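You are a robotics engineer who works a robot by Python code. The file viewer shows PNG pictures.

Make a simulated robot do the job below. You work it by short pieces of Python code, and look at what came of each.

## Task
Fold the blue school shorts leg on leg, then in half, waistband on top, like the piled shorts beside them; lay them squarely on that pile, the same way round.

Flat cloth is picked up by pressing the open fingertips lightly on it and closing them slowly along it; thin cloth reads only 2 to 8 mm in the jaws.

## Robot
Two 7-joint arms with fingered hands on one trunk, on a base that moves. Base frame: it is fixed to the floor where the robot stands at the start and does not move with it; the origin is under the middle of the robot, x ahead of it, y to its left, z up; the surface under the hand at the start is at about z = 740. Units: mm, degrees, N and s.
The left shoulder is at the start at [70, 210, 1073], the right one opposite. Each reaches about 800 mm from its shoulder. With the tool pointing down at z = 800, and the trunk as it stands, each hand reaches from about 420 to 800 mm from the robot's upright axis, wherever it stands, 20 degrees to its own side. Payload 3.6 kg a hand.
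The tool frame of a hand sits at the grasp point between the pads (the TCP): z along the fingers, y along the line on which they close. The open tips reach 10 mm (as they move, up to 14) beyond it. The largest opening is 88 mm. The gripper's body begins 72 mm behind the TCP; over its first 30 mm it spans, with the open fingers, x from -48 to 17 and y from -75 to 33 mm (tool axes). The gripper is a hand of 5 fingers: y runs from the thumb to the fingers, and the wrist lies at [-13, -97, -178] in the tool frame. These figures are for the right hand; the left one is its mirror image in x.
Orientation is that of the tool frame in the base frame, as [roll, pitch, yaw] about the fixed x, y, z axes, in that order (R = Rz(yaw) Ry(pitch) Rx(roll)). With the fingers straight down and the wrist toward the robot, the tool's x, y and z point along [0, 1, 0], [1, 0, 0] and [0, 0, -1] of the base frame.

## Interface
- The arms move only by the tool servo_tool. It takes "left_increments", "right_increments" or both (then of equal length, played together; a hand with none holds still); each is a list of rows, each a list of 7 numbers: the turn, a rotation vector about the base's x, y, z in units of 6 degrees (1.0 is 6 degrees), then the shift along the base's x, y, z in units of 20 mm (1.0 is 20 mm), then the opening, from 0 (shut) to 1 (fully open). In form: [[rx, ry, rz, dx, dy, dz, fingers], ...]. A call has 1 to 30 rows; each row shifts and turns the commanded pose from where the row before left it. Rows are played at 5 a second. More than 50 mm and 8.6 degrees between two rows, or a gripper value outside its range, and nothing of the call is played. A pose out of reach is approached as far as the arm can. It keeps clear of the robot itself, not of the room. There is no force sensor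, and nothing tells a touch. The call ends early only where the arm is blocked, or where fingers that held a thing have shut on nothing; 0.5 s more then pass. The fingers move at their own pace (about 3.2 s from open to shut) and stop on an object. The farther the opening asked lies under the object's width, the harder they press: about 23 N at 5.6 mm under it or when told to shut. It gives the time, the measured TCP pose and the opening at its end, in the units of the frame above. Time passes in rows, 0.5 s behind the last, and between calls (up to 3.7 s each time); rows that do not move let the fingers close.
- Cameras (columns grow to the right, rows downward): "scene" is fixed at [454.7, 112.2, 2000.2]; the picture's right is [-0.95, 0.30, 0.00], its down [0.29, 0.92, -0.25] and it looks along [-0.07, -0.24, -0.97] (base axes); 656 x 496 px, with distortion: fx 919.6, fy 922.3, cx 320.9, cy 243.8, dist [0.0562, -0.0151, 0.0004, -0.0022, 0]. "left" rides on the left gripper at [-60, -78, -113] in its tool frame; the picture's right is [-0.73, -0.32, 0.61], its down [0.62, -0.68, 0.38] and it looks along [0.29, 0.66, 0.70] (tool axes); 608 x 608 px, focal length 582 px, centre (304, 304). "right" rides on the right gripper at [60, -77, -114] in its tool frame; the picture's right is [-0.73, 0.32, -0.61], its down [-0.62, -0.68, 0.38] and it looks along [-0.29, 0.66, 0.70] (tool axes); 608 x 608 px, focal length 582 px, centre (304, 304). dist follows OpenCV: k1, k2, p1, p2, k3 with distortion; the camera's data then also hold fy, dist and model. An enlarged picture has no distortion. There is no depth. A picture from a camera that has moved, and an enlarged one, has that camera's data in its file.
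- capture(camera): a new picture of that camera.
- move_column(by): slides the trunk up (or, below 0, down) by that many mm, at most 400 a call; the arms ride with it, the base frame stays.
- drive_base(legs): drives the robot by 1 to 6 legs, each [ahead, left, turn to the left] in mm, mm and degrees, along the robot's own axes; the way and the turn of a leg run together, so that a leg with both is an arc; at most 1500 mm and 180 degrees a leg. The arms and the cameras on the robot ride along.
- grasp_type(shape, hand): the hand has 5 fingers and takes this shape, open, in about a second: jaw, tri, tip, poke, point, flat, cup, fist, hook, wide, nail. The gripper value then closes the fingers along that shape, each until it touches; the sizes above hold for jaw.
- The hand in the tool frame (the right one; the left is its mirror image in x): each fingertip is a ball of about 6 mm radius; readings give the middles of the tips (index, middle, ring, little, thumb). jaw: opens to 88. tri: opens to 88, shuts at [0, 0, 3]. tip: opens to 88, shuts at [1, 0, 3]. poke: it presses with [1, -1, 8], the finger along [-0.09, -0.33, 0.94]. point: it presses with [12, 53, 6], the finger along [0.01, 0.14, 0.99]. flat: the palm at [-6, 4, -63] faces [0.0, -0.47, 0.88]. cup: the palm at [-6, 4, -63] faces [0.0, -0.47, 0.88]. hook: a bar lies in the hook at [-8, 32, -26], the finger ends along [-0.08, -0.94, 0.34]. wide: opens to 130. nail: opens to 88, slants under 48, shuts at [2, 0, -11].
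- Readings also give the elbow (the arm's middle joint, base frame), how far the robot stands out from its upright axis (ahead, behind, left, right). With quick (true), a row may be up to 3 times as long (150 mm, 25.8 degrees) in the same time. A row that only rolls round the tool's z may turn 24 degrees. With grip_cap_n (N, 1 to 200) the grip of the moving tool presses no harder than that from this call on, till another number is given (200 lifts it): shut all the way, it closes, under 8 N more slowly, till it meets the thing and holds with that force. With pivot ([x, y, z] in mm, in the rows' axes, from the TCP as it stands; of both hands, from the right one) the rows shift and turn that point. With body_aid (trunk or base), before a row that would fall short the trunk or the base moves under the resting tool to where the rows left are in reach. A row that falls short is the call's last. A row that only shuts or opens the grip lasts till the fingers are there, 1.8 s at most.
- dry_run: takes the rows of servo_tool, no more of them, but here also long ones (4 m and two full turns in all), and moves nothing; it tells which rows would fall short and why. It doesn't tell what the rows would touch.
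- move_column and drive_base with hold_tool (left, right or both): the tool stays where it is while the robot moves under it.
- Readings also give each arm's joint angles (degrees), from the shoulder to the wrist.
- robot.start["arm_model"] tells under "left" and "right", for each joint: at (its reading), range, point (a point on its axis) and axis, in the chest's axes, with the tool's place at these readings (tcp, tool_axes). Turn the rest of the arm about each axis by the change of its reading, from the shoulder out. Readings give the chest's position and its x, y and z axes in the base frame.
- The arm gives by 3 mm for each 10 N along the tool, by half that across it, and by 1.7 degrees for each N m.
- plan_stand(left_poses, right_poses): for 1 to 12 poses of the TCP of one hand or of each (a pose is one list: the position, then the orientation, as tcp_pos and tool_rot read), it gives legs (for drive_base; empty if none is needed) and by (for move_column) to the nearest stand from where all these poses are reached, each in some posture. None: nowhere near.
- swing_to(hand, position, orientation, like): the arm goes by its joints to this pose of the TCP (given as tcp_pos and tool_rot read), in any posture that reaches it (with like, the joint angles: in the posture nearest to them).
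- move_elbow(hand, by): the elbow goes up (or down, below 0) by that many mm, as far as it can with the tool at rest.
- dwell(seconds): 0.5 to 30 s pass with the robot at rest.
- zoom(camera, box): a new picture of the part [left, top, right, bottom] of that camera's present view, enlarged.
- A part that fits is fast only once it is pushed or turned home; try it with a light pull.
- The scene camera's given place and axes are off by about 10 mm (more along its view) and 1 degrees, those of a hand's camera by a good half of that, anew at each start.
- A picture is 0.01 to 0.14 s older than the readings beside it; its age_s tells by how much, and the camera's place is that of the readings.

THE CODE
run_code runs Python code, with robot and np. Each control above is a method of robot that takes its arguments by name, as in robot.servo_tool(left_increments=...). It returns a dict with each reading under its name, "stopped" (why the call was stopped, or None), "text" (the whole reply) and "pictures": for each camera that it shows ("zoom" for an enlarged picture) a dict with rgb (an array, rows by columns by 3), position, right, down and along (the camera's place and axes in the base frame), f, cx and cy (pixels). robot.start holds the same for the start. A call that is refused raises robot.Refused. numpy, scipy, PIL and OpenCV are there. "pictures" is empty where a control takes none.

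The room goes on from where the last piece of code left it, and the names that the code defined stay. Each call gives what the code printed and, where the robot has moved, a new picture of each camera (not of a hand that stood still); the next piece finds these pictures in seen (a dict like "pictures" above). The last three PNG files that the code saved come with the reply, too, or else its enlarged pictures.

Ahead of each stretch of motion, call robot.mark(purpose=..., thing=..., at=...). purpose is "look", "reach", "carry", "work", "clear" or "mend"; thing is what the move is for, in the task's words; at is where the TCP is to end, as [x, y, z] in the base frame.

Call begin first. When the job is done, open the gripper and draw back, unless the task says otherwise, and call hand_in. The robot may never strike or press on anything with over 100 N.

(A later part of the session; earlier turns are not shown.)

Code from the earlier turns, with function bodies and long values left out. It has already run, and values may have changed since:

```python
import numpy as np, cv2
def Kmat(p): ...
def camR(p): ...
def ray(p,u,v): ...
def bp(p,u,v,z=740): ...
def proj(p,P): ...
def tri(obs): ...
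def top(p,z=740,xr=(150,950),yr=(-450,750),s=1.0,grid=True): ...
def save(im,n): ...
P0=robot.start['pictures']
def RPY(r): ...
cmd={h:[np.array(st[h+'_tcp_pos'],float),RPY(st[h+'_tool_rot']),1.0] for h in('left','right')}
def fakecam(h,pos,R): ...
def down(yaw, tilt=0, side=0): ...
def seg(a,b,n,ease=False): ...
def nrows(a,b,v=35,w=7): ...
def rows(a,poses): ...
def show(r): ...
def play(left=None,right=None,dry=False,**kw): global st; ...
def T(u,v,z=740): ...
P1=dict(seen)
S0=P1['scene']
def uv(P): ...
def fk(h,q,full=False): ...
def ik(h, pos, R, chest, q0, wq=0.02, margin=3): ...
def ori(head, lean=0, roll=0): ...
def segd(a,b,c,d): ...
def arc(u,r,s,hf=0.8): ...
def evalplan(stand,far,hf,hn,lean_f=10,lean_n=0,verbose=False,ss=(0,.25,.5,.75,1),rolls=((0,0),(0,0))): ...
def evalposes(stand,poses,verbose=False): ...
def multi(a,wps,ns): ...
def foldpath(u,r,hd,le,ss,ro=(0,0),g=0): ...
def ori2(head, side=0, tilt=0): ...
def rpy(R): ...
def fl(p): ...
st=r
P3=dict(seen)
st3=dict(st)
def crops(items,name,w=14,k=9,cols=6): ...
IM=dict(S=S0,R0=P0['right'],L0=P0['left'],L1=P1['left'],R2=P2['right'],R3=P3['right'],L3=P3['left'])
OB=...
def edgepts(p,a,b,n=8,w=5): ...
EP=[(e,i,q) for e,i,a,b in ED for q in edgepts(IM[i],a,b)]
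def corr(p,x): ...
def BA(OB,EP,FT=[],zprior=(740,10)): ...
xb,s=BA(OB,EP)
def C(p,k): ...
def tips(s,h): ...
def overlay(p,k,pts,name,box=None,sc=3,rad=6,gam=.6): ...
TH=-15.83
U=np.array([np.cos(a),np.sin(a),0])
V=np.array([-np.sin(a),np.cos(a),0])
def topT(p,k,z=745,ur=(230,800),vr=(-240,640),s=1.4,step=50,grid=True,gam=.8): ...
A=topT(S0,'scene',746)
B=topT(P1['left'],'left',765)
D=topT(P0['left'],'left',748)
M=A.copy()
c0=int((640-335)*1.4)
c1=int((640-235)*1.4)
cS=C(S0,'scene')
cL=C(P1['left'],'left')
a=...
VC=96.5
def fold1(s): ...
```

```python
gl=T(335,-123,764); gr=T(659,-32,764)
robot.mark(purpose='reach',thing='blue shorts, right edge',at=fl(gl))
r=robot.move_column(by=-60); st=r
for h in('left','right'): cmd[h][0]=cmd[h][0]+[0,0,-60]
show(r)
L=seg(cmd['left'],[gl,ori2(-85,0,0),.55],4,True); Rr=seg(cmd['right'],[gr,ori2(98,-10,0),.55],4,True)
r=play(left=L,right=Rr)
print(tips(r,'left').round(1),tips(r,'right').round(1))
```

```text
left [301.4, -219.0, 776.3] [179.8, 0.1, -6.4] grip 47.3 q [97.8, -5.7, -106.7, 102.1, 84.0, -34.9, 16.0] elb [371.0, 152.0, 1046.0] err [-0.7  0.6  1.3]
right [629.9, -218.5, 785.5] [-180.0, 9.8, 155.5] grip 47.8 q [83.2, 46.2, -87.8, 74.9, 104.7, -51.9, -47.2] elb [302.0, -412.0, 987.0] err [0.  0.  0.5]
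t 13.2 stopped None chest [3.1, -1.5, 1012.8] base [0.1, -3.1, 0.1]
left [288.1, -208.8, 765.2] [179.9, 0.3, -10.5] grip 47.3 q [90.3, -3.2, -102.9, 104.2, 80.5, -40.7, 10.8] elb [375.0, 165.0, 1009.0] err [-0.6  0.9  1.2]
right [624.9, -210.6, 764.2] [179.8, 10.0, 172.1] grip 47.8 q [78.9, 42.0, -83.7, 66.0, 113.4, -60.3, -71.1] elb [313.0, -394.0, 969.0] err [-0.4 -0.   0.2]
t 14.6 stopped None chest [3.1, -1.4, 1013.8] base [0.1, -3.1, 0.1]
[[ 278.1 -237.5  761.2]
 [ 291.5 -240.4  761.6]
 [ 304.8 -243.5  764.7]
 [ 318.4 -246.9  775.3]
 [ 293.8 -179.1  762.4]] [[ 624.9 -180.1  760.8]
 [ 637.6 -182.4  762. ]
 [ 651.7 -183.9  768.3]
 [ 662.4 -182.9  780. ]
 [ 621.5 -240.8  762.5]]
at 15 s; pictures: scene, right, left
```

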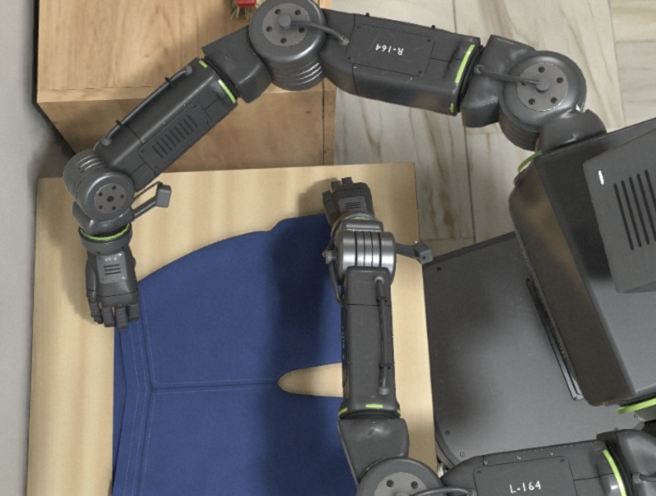

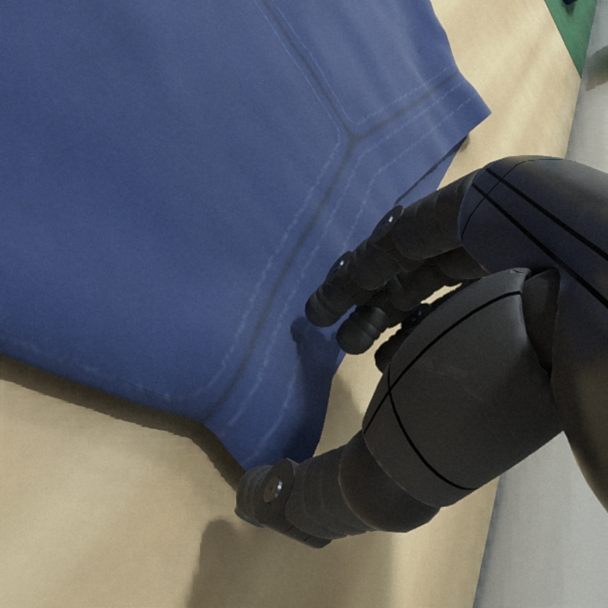

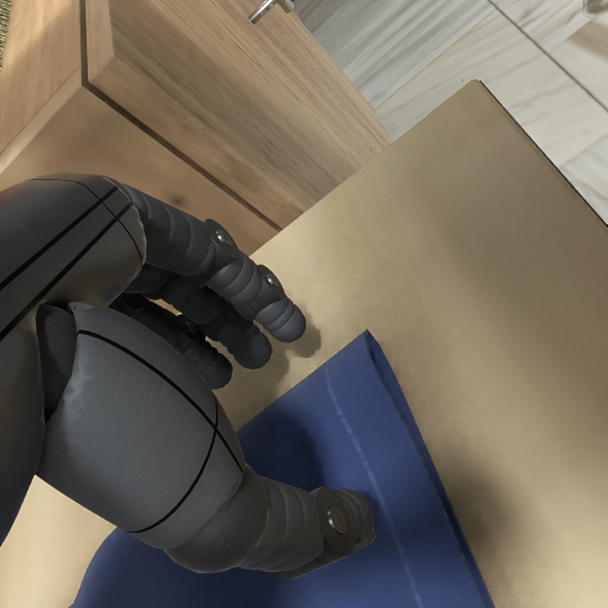

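```python
P4=dict(seen); st4=dict(st)
IM.update(R4=P4['right'],L4=P4['left'])
N=[('tnr','L4',478,80),('cab','L4',88,83),('Hr','L4',367,329),('cw','R4',352,140),('Wl','R4',491,112),('wr2','R4',203,422)]
crops([(a+' '+b,IM[b],u,v) for a,b,u,v in N],'c.png')
ED2=[('right','L4',(262,246),(470,85)),('near','L4',(486,88),(600,219)),('far','R4',(572,118),(566,148)),('far','R4',(497,495),(476,595))]
EP2=EP+[(e,i,q) for e,i,a,b in ED2 for q in edgepts(IM[i],a,b,n=6)]
FT=[]
for i,h,s_,pts in (('R3','right',st3,[(323.3,308.5),(355,336.5)]),('L3','left',st3,[(286.7,324),(253.3,350.5),(214.5,371)])):
    for j,(u,v) in enumerate(pts): FT.append((i,tips(s_,h)[j],u,v))
xb2,s=BA(OB+N,EP2,FT)
```

```text
cost 94.91949962248957 195
[[  2.63  -3.09  -3.83  -0.03   0.35   0.98]
 [ -2.66   4.9  -10.9    0.3   -0.05   0.06]
 [  1.21  -0.19  -6.48  -0.31   0.36  -0.3 ]]
[ 738.54  -15.73  245.61  790.45 -214.42] [1.13 0.15 0.83 1.09 1.37]
Hr [ 313.9 -144.3  748.1]
Wl [674.7 239.2 757.4]
Wr [678.2 -52.1 745.9]
b [510.1 363.  766.2]
cab [ 358.7 -298.6  807.2]
cw [624.8  96.3 744.4]
g [499.4 352.2 751.3]
tfr [ 789.9 -213.4  738.5]
tnr [ 246.1 -213.1  738.4]
wl2 [645.2 242.7 750.5]
wr2 [646.1 -52.4 745.9]
at 15 s; pictures: c.png
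```

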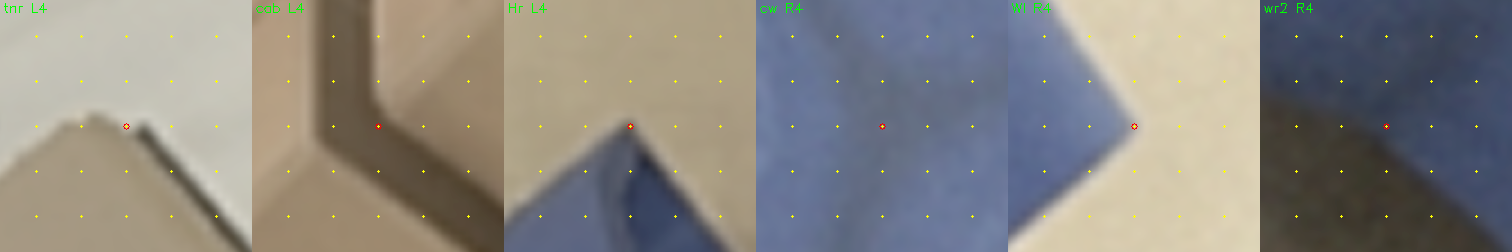

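```python
N=[('tnr','L4',476,78),('Hr','L4',367,328.3),('cw','R4',353,139.5),('Wl','R4',491.3,112.3),('wr2','R4',203,422.5)]
xb,s=BA(OB+N,EP2,FT)
print(np.abs(s.fun).max())
for h in('left','right'): print([uv(t).tolist() for t in tips(st,h)])
```

```text
cost 23.392033880070073 193
[[ 2.840e+00 -2.530e+00 -4.670e+00  0.000e+00  3.600e-01  1.080e+00]
 [-2.750e+00  4.640e+00 -1.114e+01  2.400e-01 -1.000e-02  8.000e-02]
 [ 7.700e-01  2.800e-01 -6.400e+00 -1.900e-01  5.000e-01 -4.000e-01]]
[ 738.86  -15.79  245.79  790.32 -213.88] [1.09 0.14 0.78 1.07 1.31]
Hr [ 313.7 -144.   748.7]
Wl [674.8 238.5 757.8]
Wr [677.6 -52.5 747. ]
b [510.4 362.3 766.4]
cab [ 355.1 -305.   797.8]
cw [624.7  95.7 745.3]
g [499.8 351.4 751.6]
tfr [ 789.6 -213.9  738.8]
tnr [ 245.9 -213.3  738.8]
wl2 [645.2 241.9 751. ]
wr2 [646.1 -52.5 746. ]
4.588218307368577
[[332.3, -152.6, 761.2], [346.0, -151.7, 761.6], [359.7, -151.1, 764.7], [373.7, -150.7, 775.3], [331.5, -92.2, 762.4]]
[[650.3, -2.8, 760.8], [663.2, -1.5, 762.0], [677.2, 0.8, 768.3], [687.2, 4.7, 780.0], [663.6, -62.1, 762.5]]
at 15 s; pictures: none, as the robot has not moved
```

```python
gl=T(335,-124,748); gr=T(660,-32,748.5)
robot.mark(purpose='reach',thing='blue shorts, right edge',at=fl(gl))
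L=seg(cmd['left'],[gl,ori2(-85,0,-2),.55],4,True); Rr=seg(cmd['right'],[gr,ori2(98,-8,4),.55],4,True)
r=play(left=L,right=Rr)
for h in('left','right'): print(r[h+'_fingertips'],[uv(t).tolist() for t in tips(st,h)])
```

```text
left [287.1, -210.3, 750.5] [-178.4, 0.1, -10.6] grip 47.5 q [83.4, -3.6, -99.3, 102.4, 76.6, -47.7, 8.7] elb [372.0, 162.0, 973.0] err [-1.4  0.4  2.5]
right [626.2, -210.6, 751.5] [176.3, 8.2, 172.1] grip 48.4 q [76.3, 40.6, -81.5, 61.0, 117.6, -61.8, -76.2] elb [316.0, -388.0, 957.0] err [-0.   0.2  3. ]
t 16.1 stopped None chest [2.3, -0.8, 1012.1] base [0.1, -3.1, 0.1]
[[-4.3, 29.6, 3.6], [9.1, 30.4, 3.6], [22.8, 31.1, 0.4], [36.7, 32.0, -10.2], [0.2, -30.2, 2.7]] [[332.0, -153.8, 746.1], [345.4, -153.3, 746.0], [359.1, -152.9, 749.2], [373.1, -152.8, 759.7], [331.0, -93.9, 748.6]]
[[4.7, 30.2, 2.7], [-8.2, 29.7, 3.8], [-23.3, 30.1, 0.0], [-35.6, 32.6, -9.7], [-0.5, -30.4, 1.7]] [[651.2, -2.4, 750.1], [664.1, -1.0, 750.8], [678.3, 1.1, 756.7], [688.7, 4.4, 768.2], [665.1, -61.6, 748.0]]
at 16 s; pictures: scene, right, left
```

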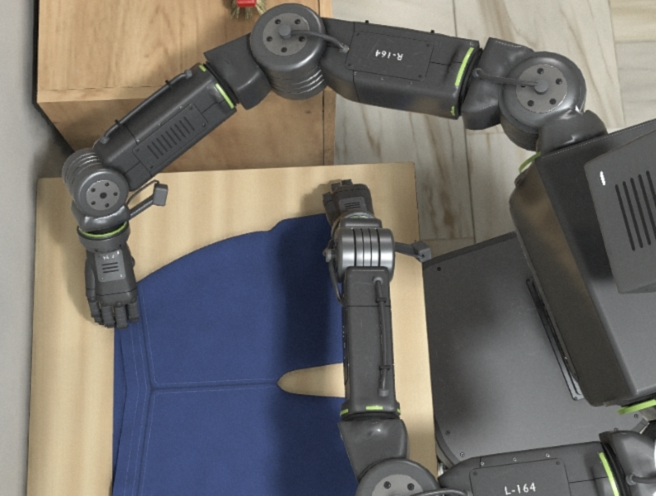

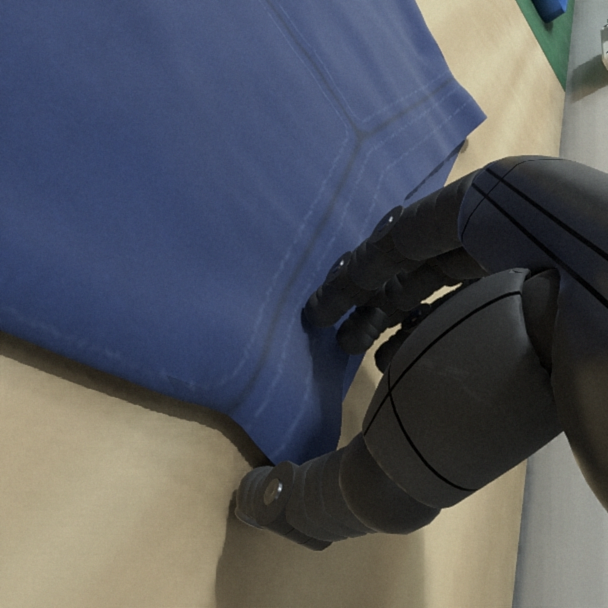

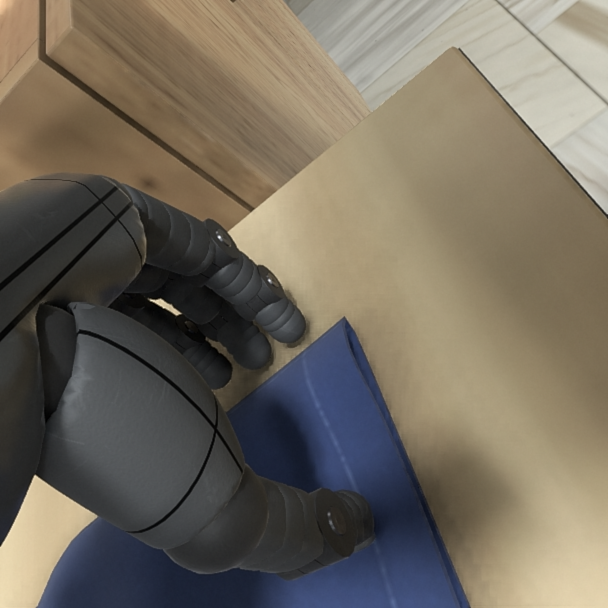

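```python
robot.mark(purpose='work',thing='blue shorts, pinch right edge',at=fl(gl+12*V))
a=[gl+12*V+[0,0,.5],ori2(-85,0,-2),0]; b=[gr+12*V+[0,0,1],ori2(98,-8,4),0]
L=seg(cmd['left'],a,11)+[a]*3; Rr=seg(cmd['right'],b,11)+[b]*3
r=play(left=L,right=Rr)
for h in('left','right'): print(r[h+'_fingertips'],[uv(t).tolist() for t in tips(st,h)])
```

```text
left [290.2, -199.2, 750.1] [-178.0, 0.1, -10.6] grip 6.8 q [75.2, -0.7, -92.7, 104.1, 71.9, -56.3, 5.3] elb [366.0, 177.0, 933.0] err [-1.5 -0.1  1.6]
right [629.1, -200.4, 751.2] [176.0, 8.0, 172.0] grip 7.5 q [76.2, 39.1, -81.4, 60.2, 117.5, -61.5, -75.7] elb [320.0, -381.0, 956.0] err [-0.4 -1.1  1.7]
t 19.4 stopped None chest [2.4, -1.2, 1012.9] base [0.1, -3.1, 0.1]
[[-6.5, 10.1, 3.8], [8.9, 9.8, 3.2], [23.2, 4.3, -1.0], [34.6, 7.1, -10.3], [-1.9, -0.9, 0.8]] [[328.0, -123.0, 746.0], [343.3, -121.3, 746.5], [357.0, -114.7, 750.9], [368.7, -116.8, 760.1], [331.6, -111.7, 749.3]]
[[1.9, 11.4, 3.1], [-8.9, 7.2, 1.2], [-23.0, 5.3, 0.6], [-35.7, 6.3, -9.6], [-0.3, 1.1, -1.4]] [[656.8, -9.9, 748.7], [667.7, -12.8, 751.8], [681.8, -12.8, 754.2], [692.8, -11.0, 766.1], [659.9, -20.2, 752.7]]
at 19 s; pictures: scene, right, left
```

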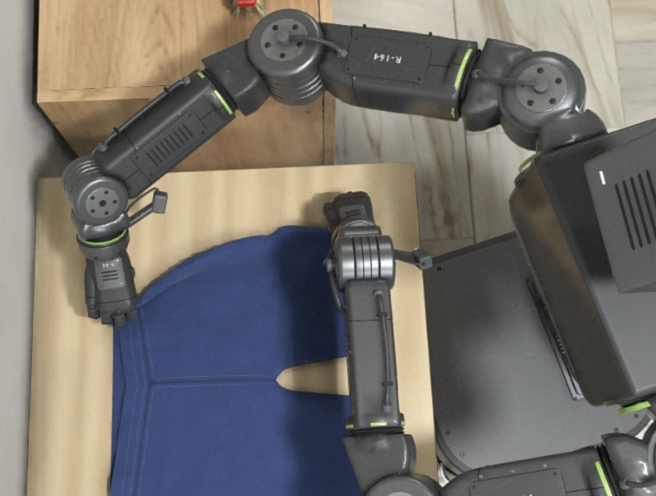

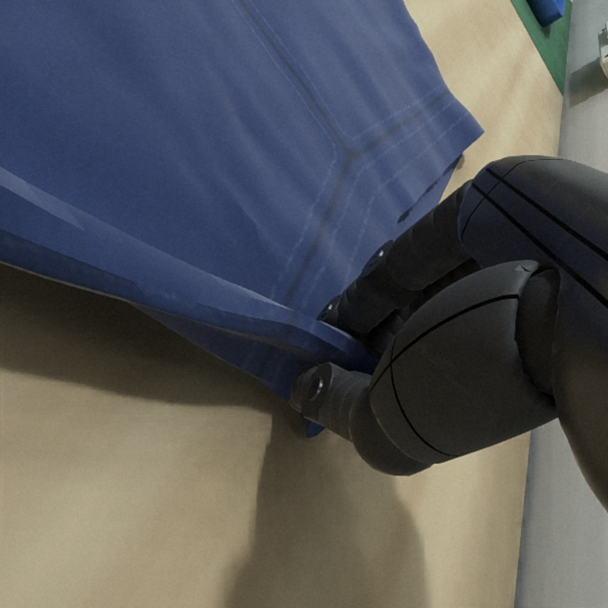

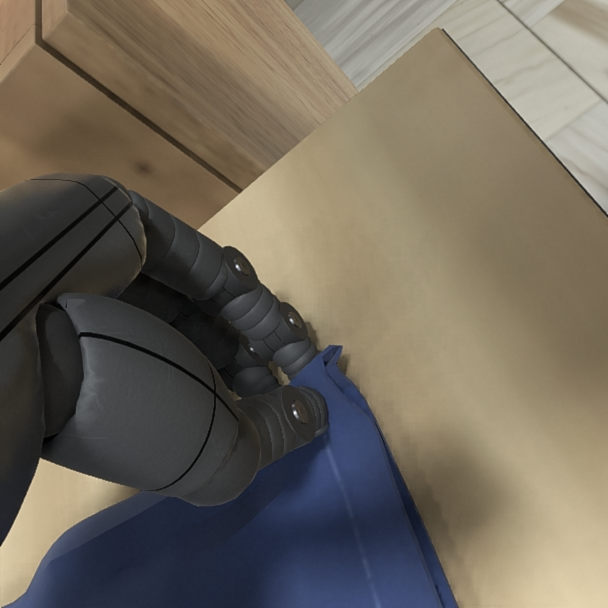

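```python
P5=dict(seen)
def zsave(cam,box,name,gam=.6):
    z=robot.zoom(camera=cam,box=box)['pictures']['zoom']; save(((z['rgb']/255.)**gam*255).astype(np.uint8),name); return z
zsave('left',[210,290,400,480],'a.png'); zsave('right',[230,270,420,460],'b.png')
save(topT(P5['scene'],'scene',746,vr=(-240,260),s=1.6),'m.png')
```

```text
at 19 s; pictures: a.png, b.png, m.png
```

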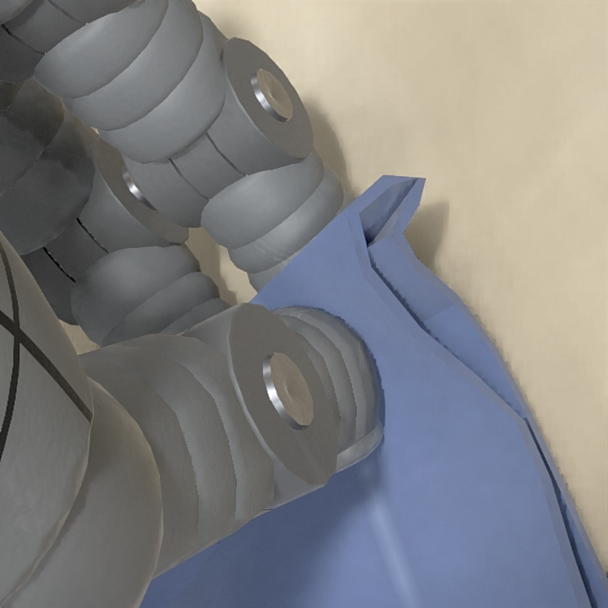

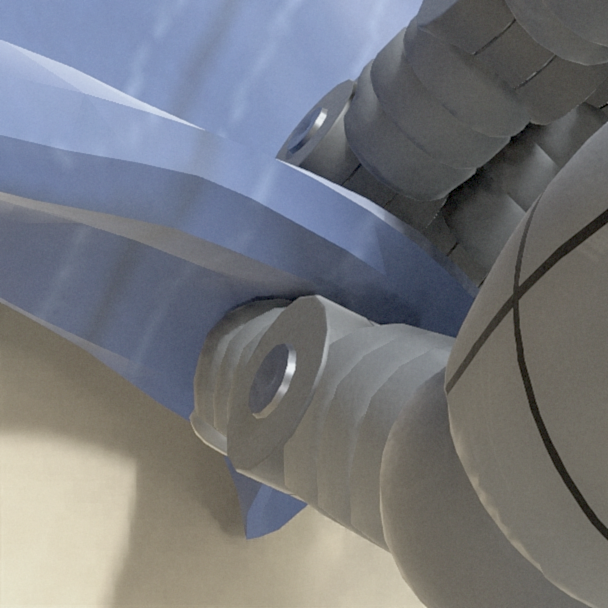

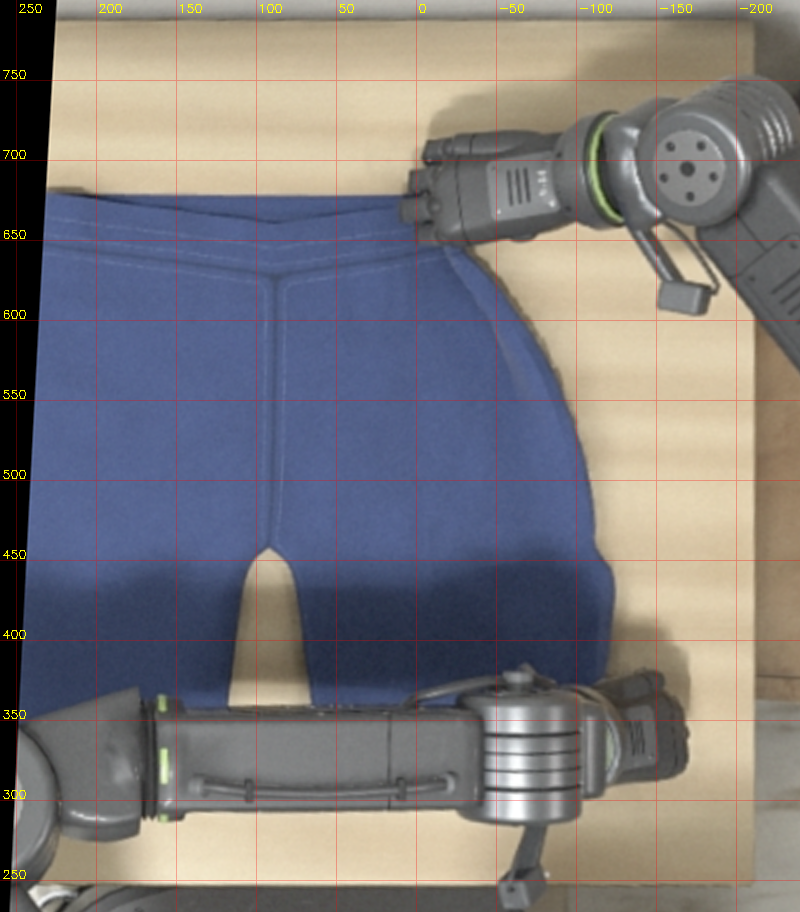

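```python
def fold1(s,vl=302,vr=199):
    c,sn=np.cos(np.pi*s),np.sin(np.pi*s); k=(1-c)/2
    return ([T(335+2*sn,-112+(vl+112)*k,748.5+190*sn+20*s),ori2(-85-10*s,0,-2+24*s*s),0],
            [T(660-2*sn,-20+(vr+20)*k,749.5+92*sn+18*s),ori2(98-22*s,-8-9*s,4-12*s),0])
ss=np.linspace(0,1,27)[1:]
r=play(left=[fold1(s)[0] for s in ss],right=[fold1(s)[1] for s in ss],dry=True)
if 'every row' in r['text']:
    ss=[.015,.04,.075,.11,.15,.19,.23,.27,.31,.35,.39,.425,.45]
    robot.mark(purpose='work',thing='blue shorts, fold right leg on left leg',at=fl(fold1(1)[0][0]))
    r=play(left=[fold1(s)[0] for s in ss],right=[fold1(s)[1] for s in ss])
```

```text
every row is in reach
left fingertips at the last pose, as now bent (base frame): [[394.0, 192.0, 770.0], [408.0, 186.0, 770.0], [423.0, 187.0, 771.0], [435.0, 184.0, 781.0], [403.0, 200.0, 768.0]]
right fingertips at the last pose, as now bent (base frame): [[694.0, 20.0, 763.0], [701.0, 12.0, 768.0], [711.0, 4.0, 774.0], [721.0, 2.0, 787.0], [690.0, 12.0, 769.0]]
left [340.2, -31.4, 946.1] [177.1, 0.1, -15.0] grip 5.3 q [92.1, 31.1, -71.1, 118.9, 112.0, -68.0, -15.8] elb [346.0, 345.0, 1032.0] err [-1.1  0.3  0.9]
right [652.9, -110.2, 848.9] [-178.7, 11.9, 162.5] grip 7.5 q [91.0, 30.9, -88.3, 68.0, 103.7, -57.3, -43.0] elb [348.0, -343.0, 1018.0] err [ 0.1 -0.3  0.4]
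t 23.3 stopped None chest [3.4, -0.3, 1012.0] base [0.1, -3.1, 0.1]
at 24 s; pictures: scene, right, left
```

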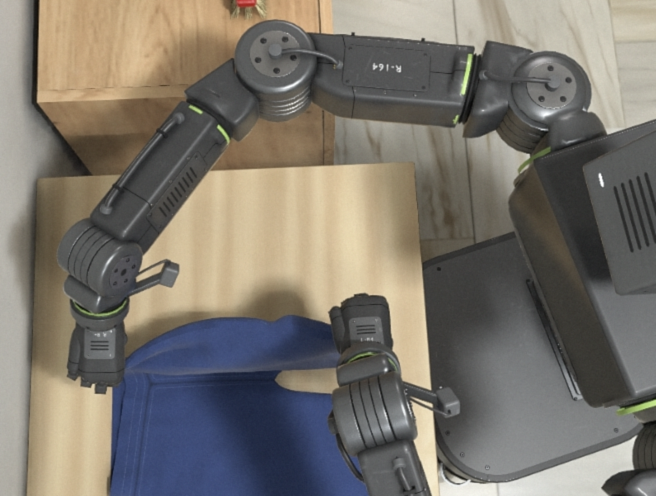

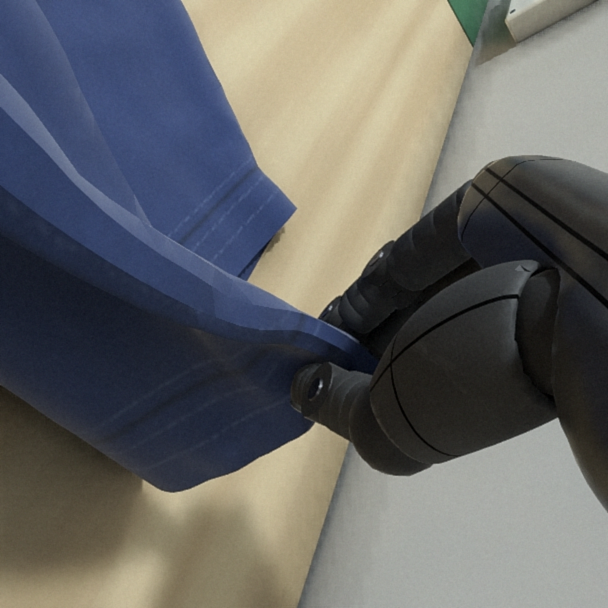

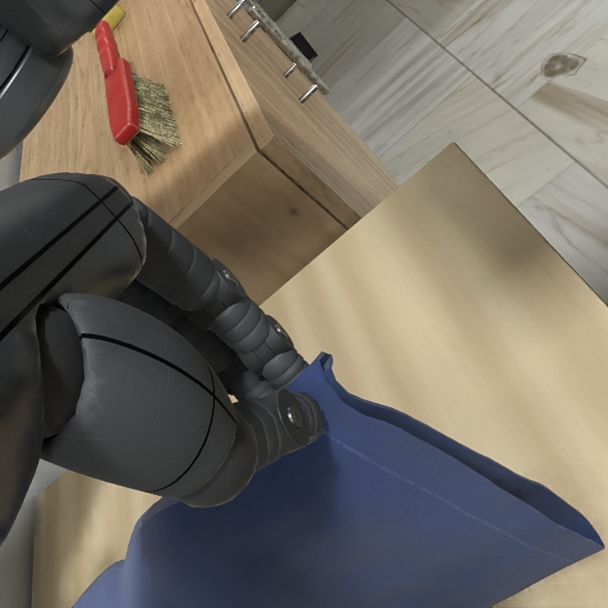

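```python
P6=dict(seen)
print(uv(bp(C(P6['right'],'right'),296,209,757)), uv(bp(C(P6['right'],'right'),257,166,751)))
ss=[.475,.51,.55,.59,.63,.67,.71,.75,.79,.83,.865,.89,.905]
r=play(left=[fold1(s)[0] for s in ss],right=[fold1(s)[1] for s in ss])
```

```text
[677.2 228.  757. ] [646.7 232.8 751. ]
left [401.1, 190.3, 823.4] [162.2, 0.1, -19.7] grip 5.3 q [69.0, 66.2, -72.0, 105.7, 134.7, -75.6, -78.5] elb [212.0, 480.0, 965.0] err [-1.6  0.1  0.9]
right [687.0, 6.6, 793.0] [-173.1, 16.0, 152.3] grip 7.4 q [89.5, 6.1, -96.5, 48.1, 90.4, -51.0, -23.5] elb [378.0, -214.0, 1004.0] err [-0.4 -0.3  0.2]
t 27.3 stopped None chest [3.3, 1.1, 1009.6] base [0.1, -3.1, 0.1]
at 27 s; pictures: scene, right, left
```

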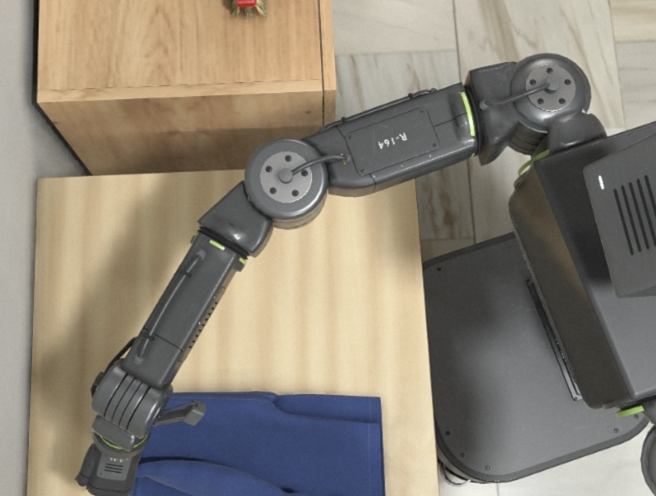

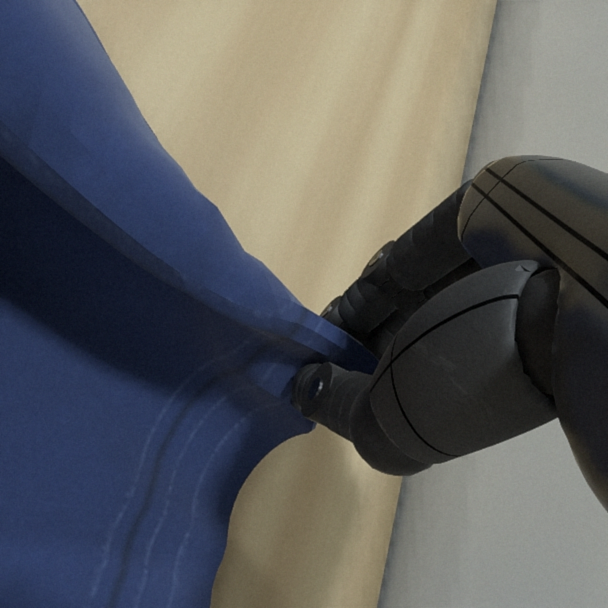

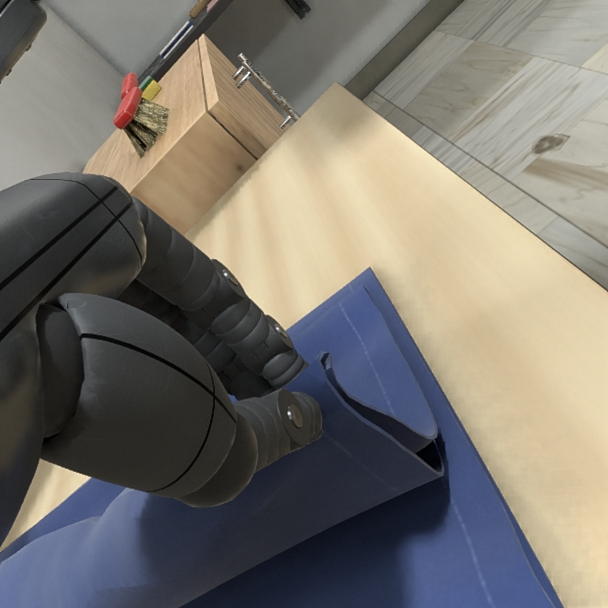

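```python
P7=dict(seen); st7=dict(st)
zsave('scene',[80,340,420,496],'a.png')
save(topT(P7['scene'],'scene',752,vr=(40,260),ur=(280,720),s=2.2),'m.png')
im=np.hstack([((P7[k]['rgb']/255.)**.55*255).astype(np.uint8) for k in('left','right')]); save(im,'b.png')
cl=C(P7['left'],'left')
for p in [(443,477),(438,430),(371,268),(556,606)]:
    print(p,[uv(bp(cl,*p,z)).tolist() for z in(745,755,770,790)])
print(uv(st['left_tcp_pos']),uv(st['right_tcp_pos']))
```

```text
(443, 477) [[331.4, 272.2, 745.0], [328.3, 280.5, 755.0], [323.6, 293.0, 770.0], [317.4, 309.7, 790.0]]
(438, 430) [[324.7, 253.4, 745.0], [322.0, 262.9, 755.0], [317.9, 277.1, 770.0], [312.5, 296.0, 790.0]]
(371, 268) [[313.7, 129.1, 745.0], [311.6, 146.1, 755.0], [308.5, 171.5, 770.0], [304.4, 205.5, 790.0]]
(556, 606) [[319.5, 328.3, 745.0], [317.1, 333.2, 755.0], [313.5, 340.6, 770.0], [308.7, 350.5, 790.0]]
[334.  292.5 823.4] [659.1 193.8 793. ]
at 27 s; pictures: a.png, m.png, b.png
```

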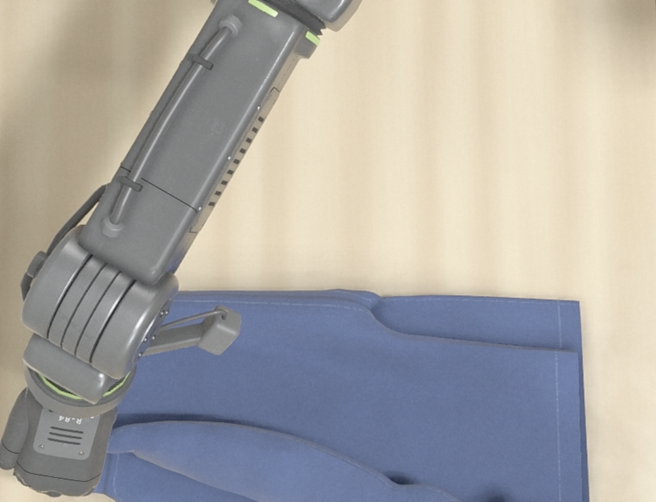

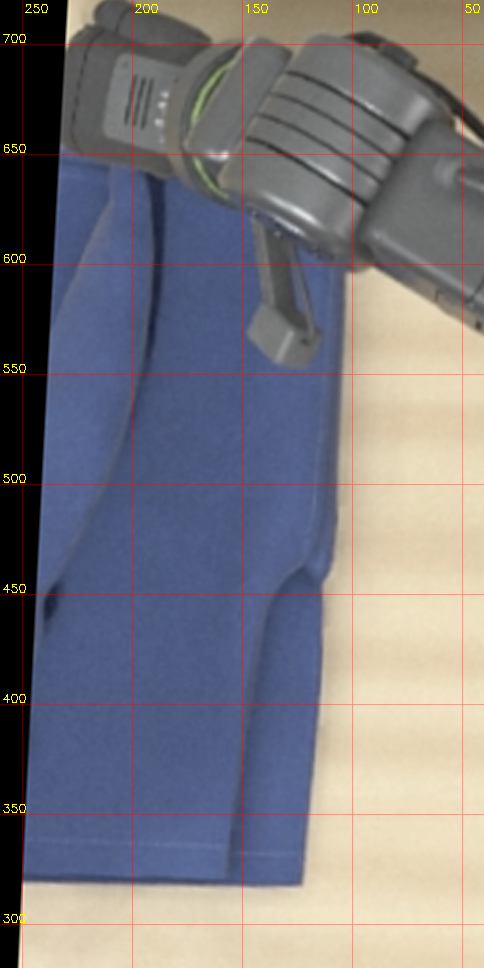

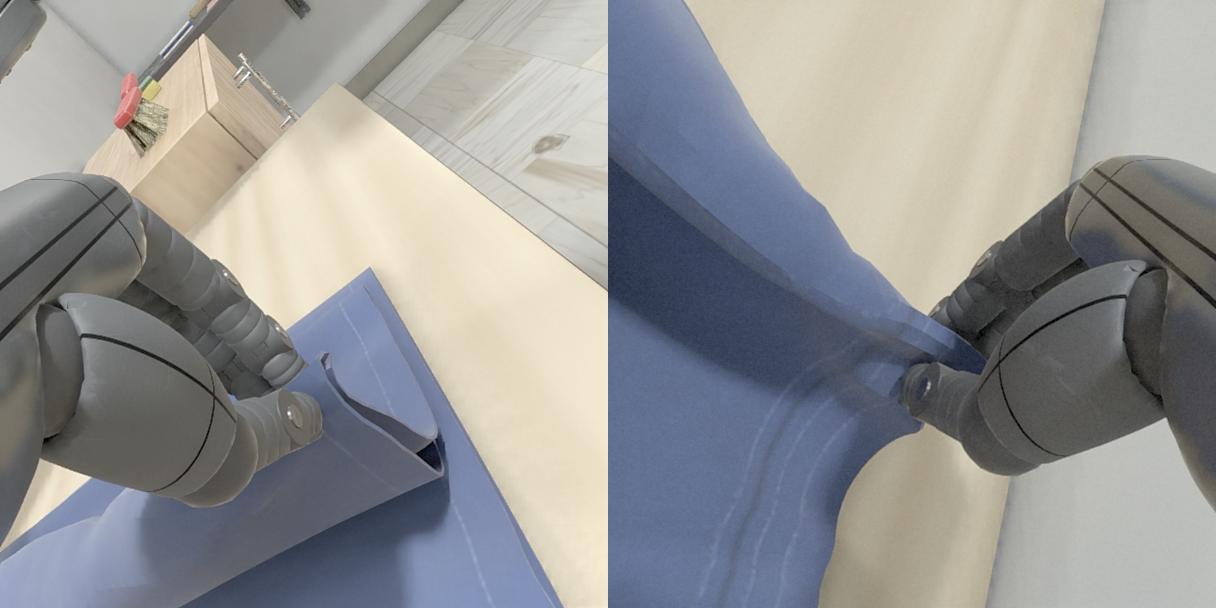

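```python
c6=C(P6['left'],'left')
for z in(742,750,760,770): print(z,uv(bp(c6,604,546,z)))
for z in(950,955,960,965): print('outer',z,uv(bp(c6,326,353,z)))
print(uv(tri([(C(P7['scene'],'scene'),380.5,397.5),(cl,371,268)])[0]))
im=np.hstack([((P6[k]['rgb']/255.)**.55*255).astype(np.uint8) for k in('left','right')]); save(im,'b.png')
save(topT(P6['scene'],'scene',746,vr=(-60,260),ur=(280,720),s=2.2),'m.png')
```

```text
742 [318.6  78.7 742. ]
750 [317.5  80.4 750. ]
760 [316.   82.7 760. ]
770 [314.6  84.9 770. ]
outer 950 [320.6  55.9 950. ]
outer 955 [318.4  60.1 955. ]
outer 960 [316.3  64.4 960. ]
outer 965 [314.1  68.6 965. ]
[315.2 122.8 741.1]
at 27 s; pictures: b.png, m.png
```

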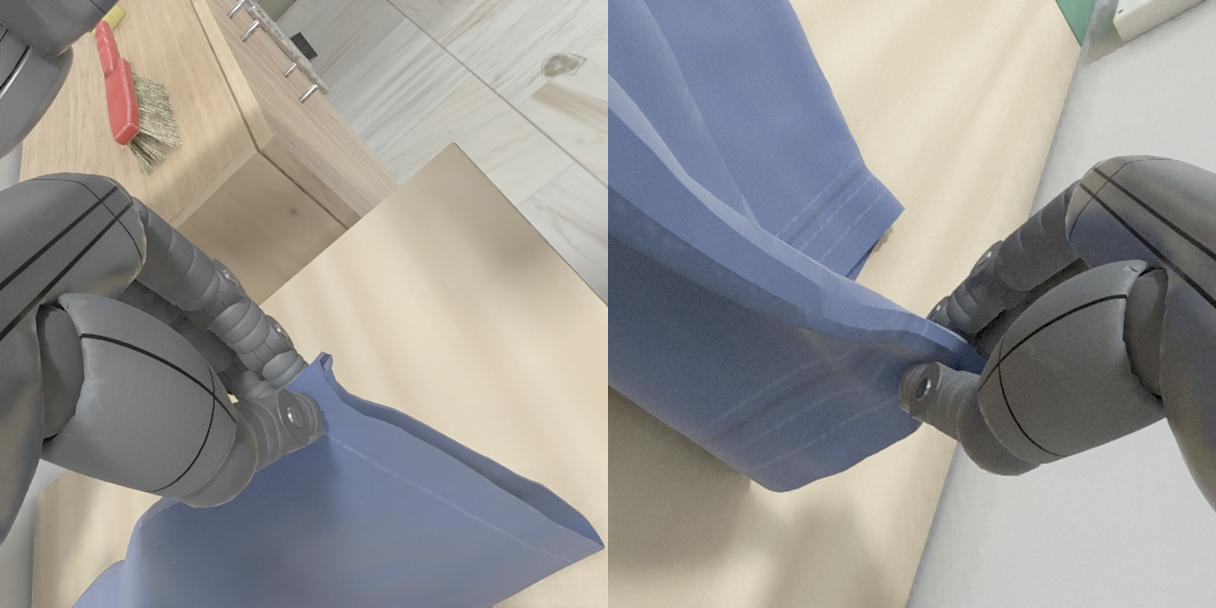

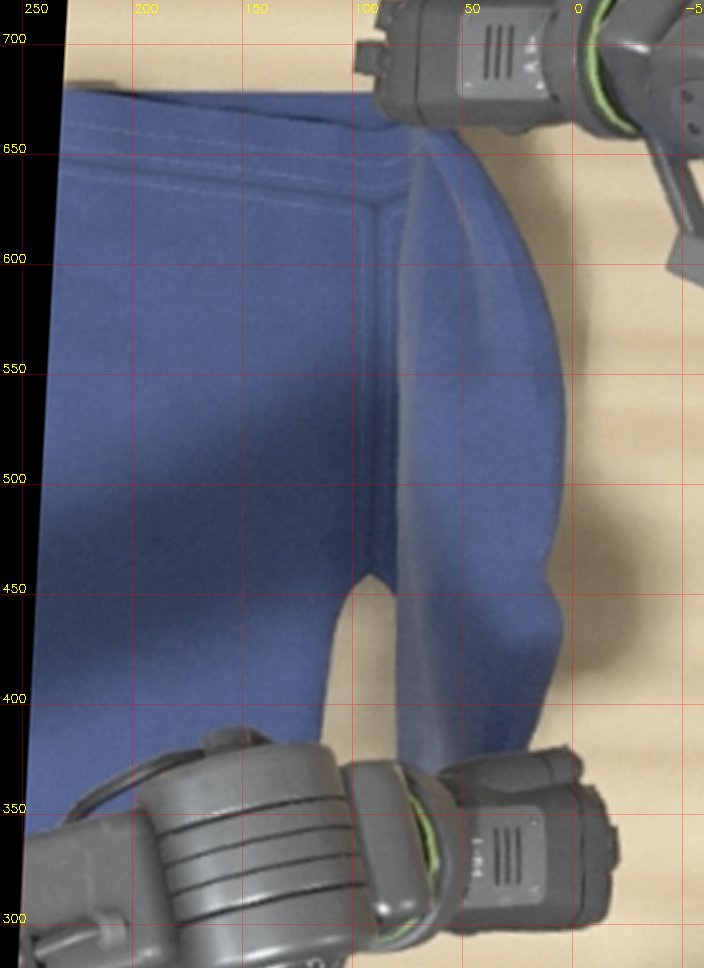

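```python
from scipy.interpolate import PchipInterpolator
def spline(tk,K,n):
    f=PchipInterpolator(tk,np.array(K,float)); return f(np.linspace(tk[0],tk[-1],n+1)[1:])
def P(k,g=0): return [T(k[0],k[1],k[2]),ori2(k[3],k[4],k[5]),g]
tk=[0,1,4,7,9,11,13,15,18,21]
KL=[[335.6,293,823,-94,0,17.6],[336,280,836,-94,0,17],[336,225,888,-92,0,15],[337,165,936,-91,0,13],[337,125,951,-90,0,12],[337,100,950,-90,0,12],[337,108,938,-90,0,12],[336,128,923,-90,0,14],[336,160,900,-91,0,16],[336,190,876,-92,0,18]]
KR=[[659.4,194,793,78,-16,-7],[659,188,799,78,-16,-7],[659,158,825,80,-15,-7],[658,122,847,83,-14,-7],[658,100,852,84,-13,-7],[658,86,850,85,-13,-7],[658,88,841,85,-13,-8],[658,98,832,84,-13,-9],[658,117,820,83,-14,-10],[659,135,808,82,-15,-10]]
L=[P(k) for k in spline(tk,KL,21)]; Rr=[P(k) for k in spline(tk,KR,21)]
r=play(left=L,right=Rr,dry=True)
if 'every row' in r['text']:
    robot.mark(purpose='mend',thing='blue shorts, re-lay right leg on left leg',at=fl(L[-1][0]))
    r=play(left=L,right=Rr)
```

```text
every row is in reach
left fingertips at the last pose, as now bent (base frame): [[370.0, 81.0, 877.0], [381.0, 79.0, 876.0], [395.0, 80.0, 878.0], [406.0, 78.0, 888.0], [375.0, 93.0, 876.0]]
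right fingertips at the last pose, as now bent (base frame): [[675.0, -41.0, 803.0], [683.0, -47.0, 808.0], [693.0, -56.0, 814.0], [704.0, -57.0, 826.0], [671.0, -49.0, 810.0]]
left [374.1, 91.2, 877.1] [161.8, 0.0, -17.7] grip 5.3 q [75.4, 58.3, -71.7, 118.1, 129.9, -63.8, -56.9] elb [251.0, 457.0, 976.0] err [-1.   0.1  1.1]
right [670.9, -50.4, 808.6] [-169.9, 15.0, 156.2] grip 7.4 q [91.5, 16.3, -96.0, 58.7, 92.2, -55.4, -27.0] elb [373.0, -268.0, 1018.0] err [ 0.1 -0.5  0.6]
t 32.0 stopped None chest [3.5, 0.9, 1013.2] base [0.1, -3.1, 0.1]
at 32 s; pictures: scene, right, left
```

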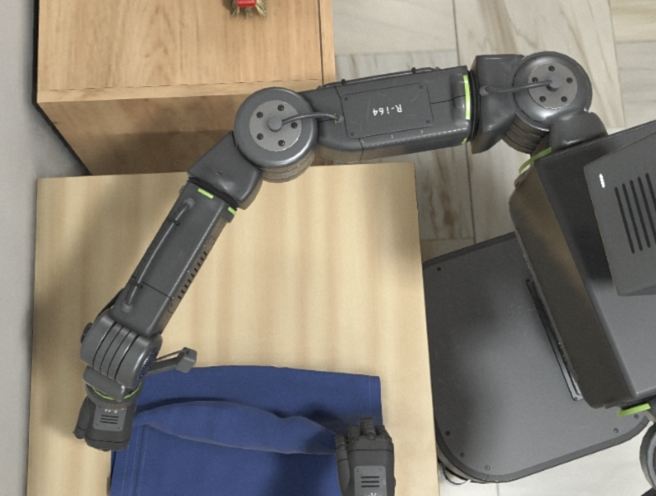

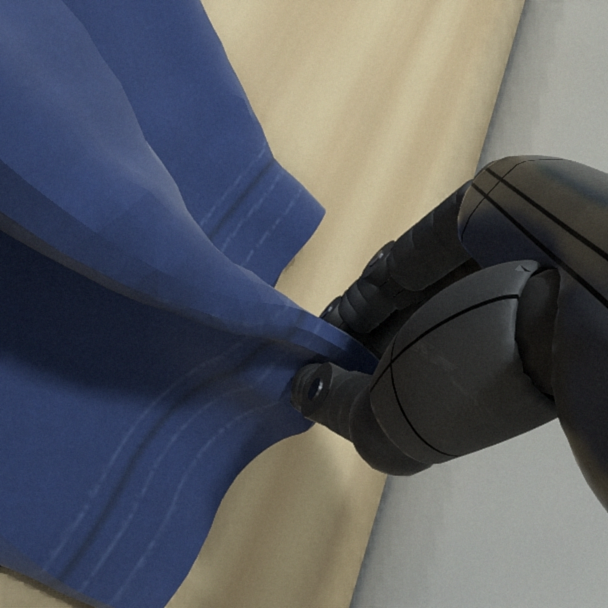

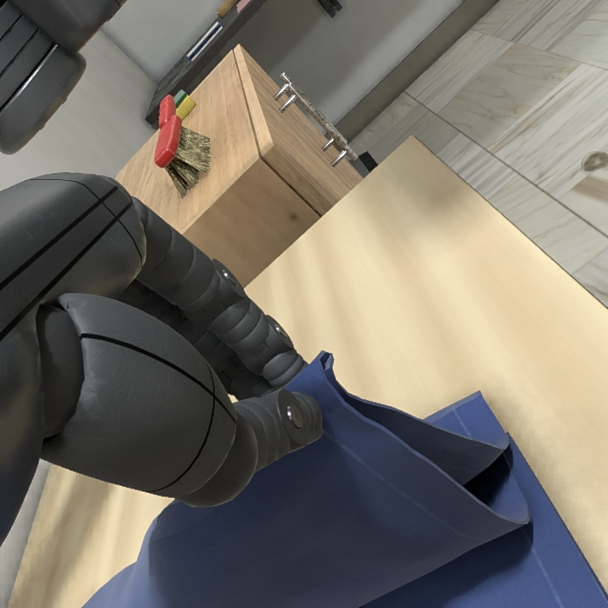

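```python
P8=dict(seen)
zsave('scene',[100,330,420,496],'a.png')
save(topT(P8['scene'],'scene',748,vr=(20,260),ur=(280,720),s=2.2),'m.png')
zsave('left',[380,350,608,578],'b.png')
cl=C(P8['left'],'left')
for p in [(479,391),(508,432),(529,521),(606,598)]:
    print(p,[uv(bp(cl,*p,z)).tolist() for z in(742,750,760)])
cr=C(P8['right'],'right'); print(uv(bp(cr,326,211,757)),uv(bp(cr,273,157,751)))
```

```text
(479, 391) [[316.0, 91.3, 742.0], [314.6, 99.0, 750.0], [312.8, 108.7, 760.0]]
(508, 432) [[314.7, 122.2, 742.0], [313.4, 128.8, 750.0], [311.6, 137.1, 760.0]]
(529, 521) [[326.9, 163.9, 742.0], [325.1, 169.0, 750.0], [322.8, 175.4, 760.0]]
(606, 598) [[316.9, 202.6, 742.0], [315.5, 206.3, 750.0], [313.6, 211.0, 760.0]]
[677.4 229.7 757. ] [646.4 233.8 751. ]
at 32 s; pictures: a.png, m.png, b.png
```

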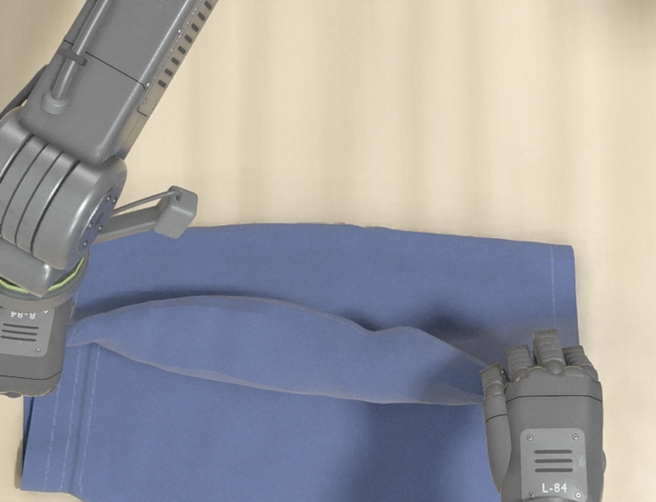

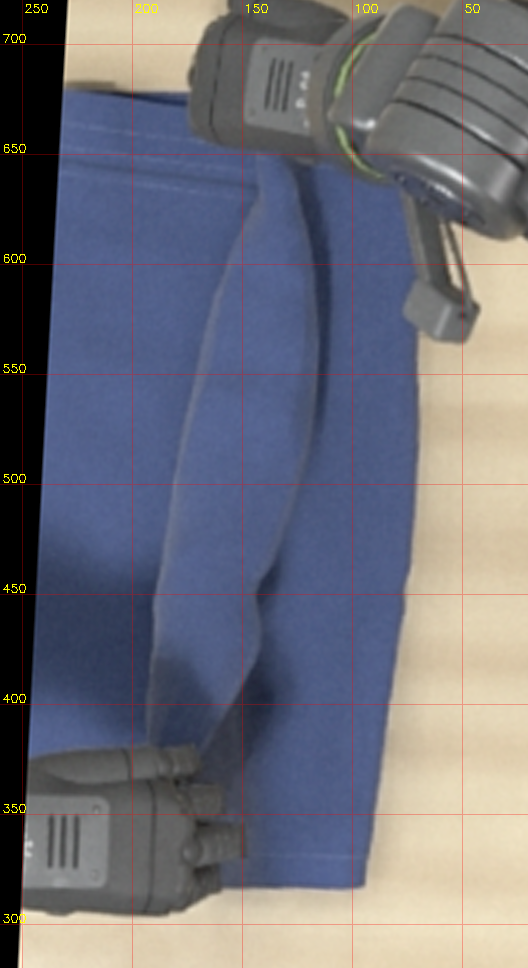

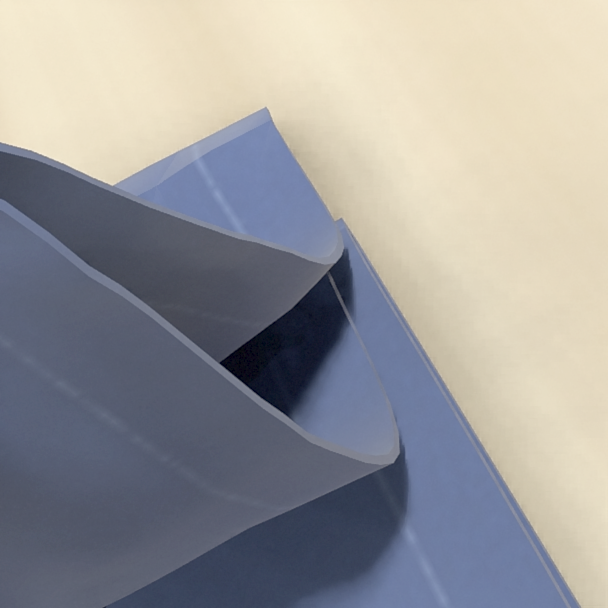

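```python
tk=[0,1,4,7,10,11]
KL=[[336,190,876,-92,0,18],[336,198,870,-92,0,18.5],[335.5,238,835,-93,0,22],[335,277,800,-94,0,26],[335,303,777,-95,0,29],[335,306,774,-95,0,30]]
KR=[[659,135,808,82,-15,-10],[659,139,806,82,-15,-10],[659.5,160,793,80,-16,-11],[660,179,781,78,-17,-12],[660,192,772,77,-17,-12],[660,194,771,77,-17,-12]]
L=[P(k) for k in spline(tk,KL,11)]; Rr=[P(k) for k in spline(tk,KR,11)]
r=play(left=L,right=Rr,dry=True)
if 'every row' in r['text']:
    robot.mark(purpose='work',thing='blue shorts, fold right leg on left leg',at=fl(L[-1][0]))
    r=play(left=L,right=Rr)
```

```text
every row is in reach
left fingertips at the last pose, as now bent (base frame): [[400.0, 194.0, 777.0], [410.0, 191.0, 776.0], [425.0, 192.0, 776.0], [437.0, 190.0, 786.0], [406.0, 204.0, 773.0]]
right fingertips at the last pose, as now bent (base frame): [[693.0, 15.0, 766.0], [700.0, 8.0, 771.0], [710.0, -1.0, 777.0], [720.0, -3.0, 790.0], [689.0, 7.0, 773.0]]
left [404.1, 203.4, 774.4] [149.9, -0.2, -20.7] grip 5.3 q [57.8, 64.0, -71.0, 94.1, 143.7, -78.7, -95.7] elb [210.0, 474.0, 936.0] err [-1.7  0.4  0.4]
right [688.5, 5.8, 771.3] [-167.8, 16.8, 151.3] grip 7.4 q [87.5, 0.6, -97.6, 39.9, 88.0, -53.8, -23.5] elb [377.0, -185.0, 996.0] err [ 0.6 -0.8  0.3]
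t 34.8 stopped None chest [3.3, 1.4, 1013.0] base [0.1, -3.1, 0.1]
at 35 s; pictures: scene, right, left
```

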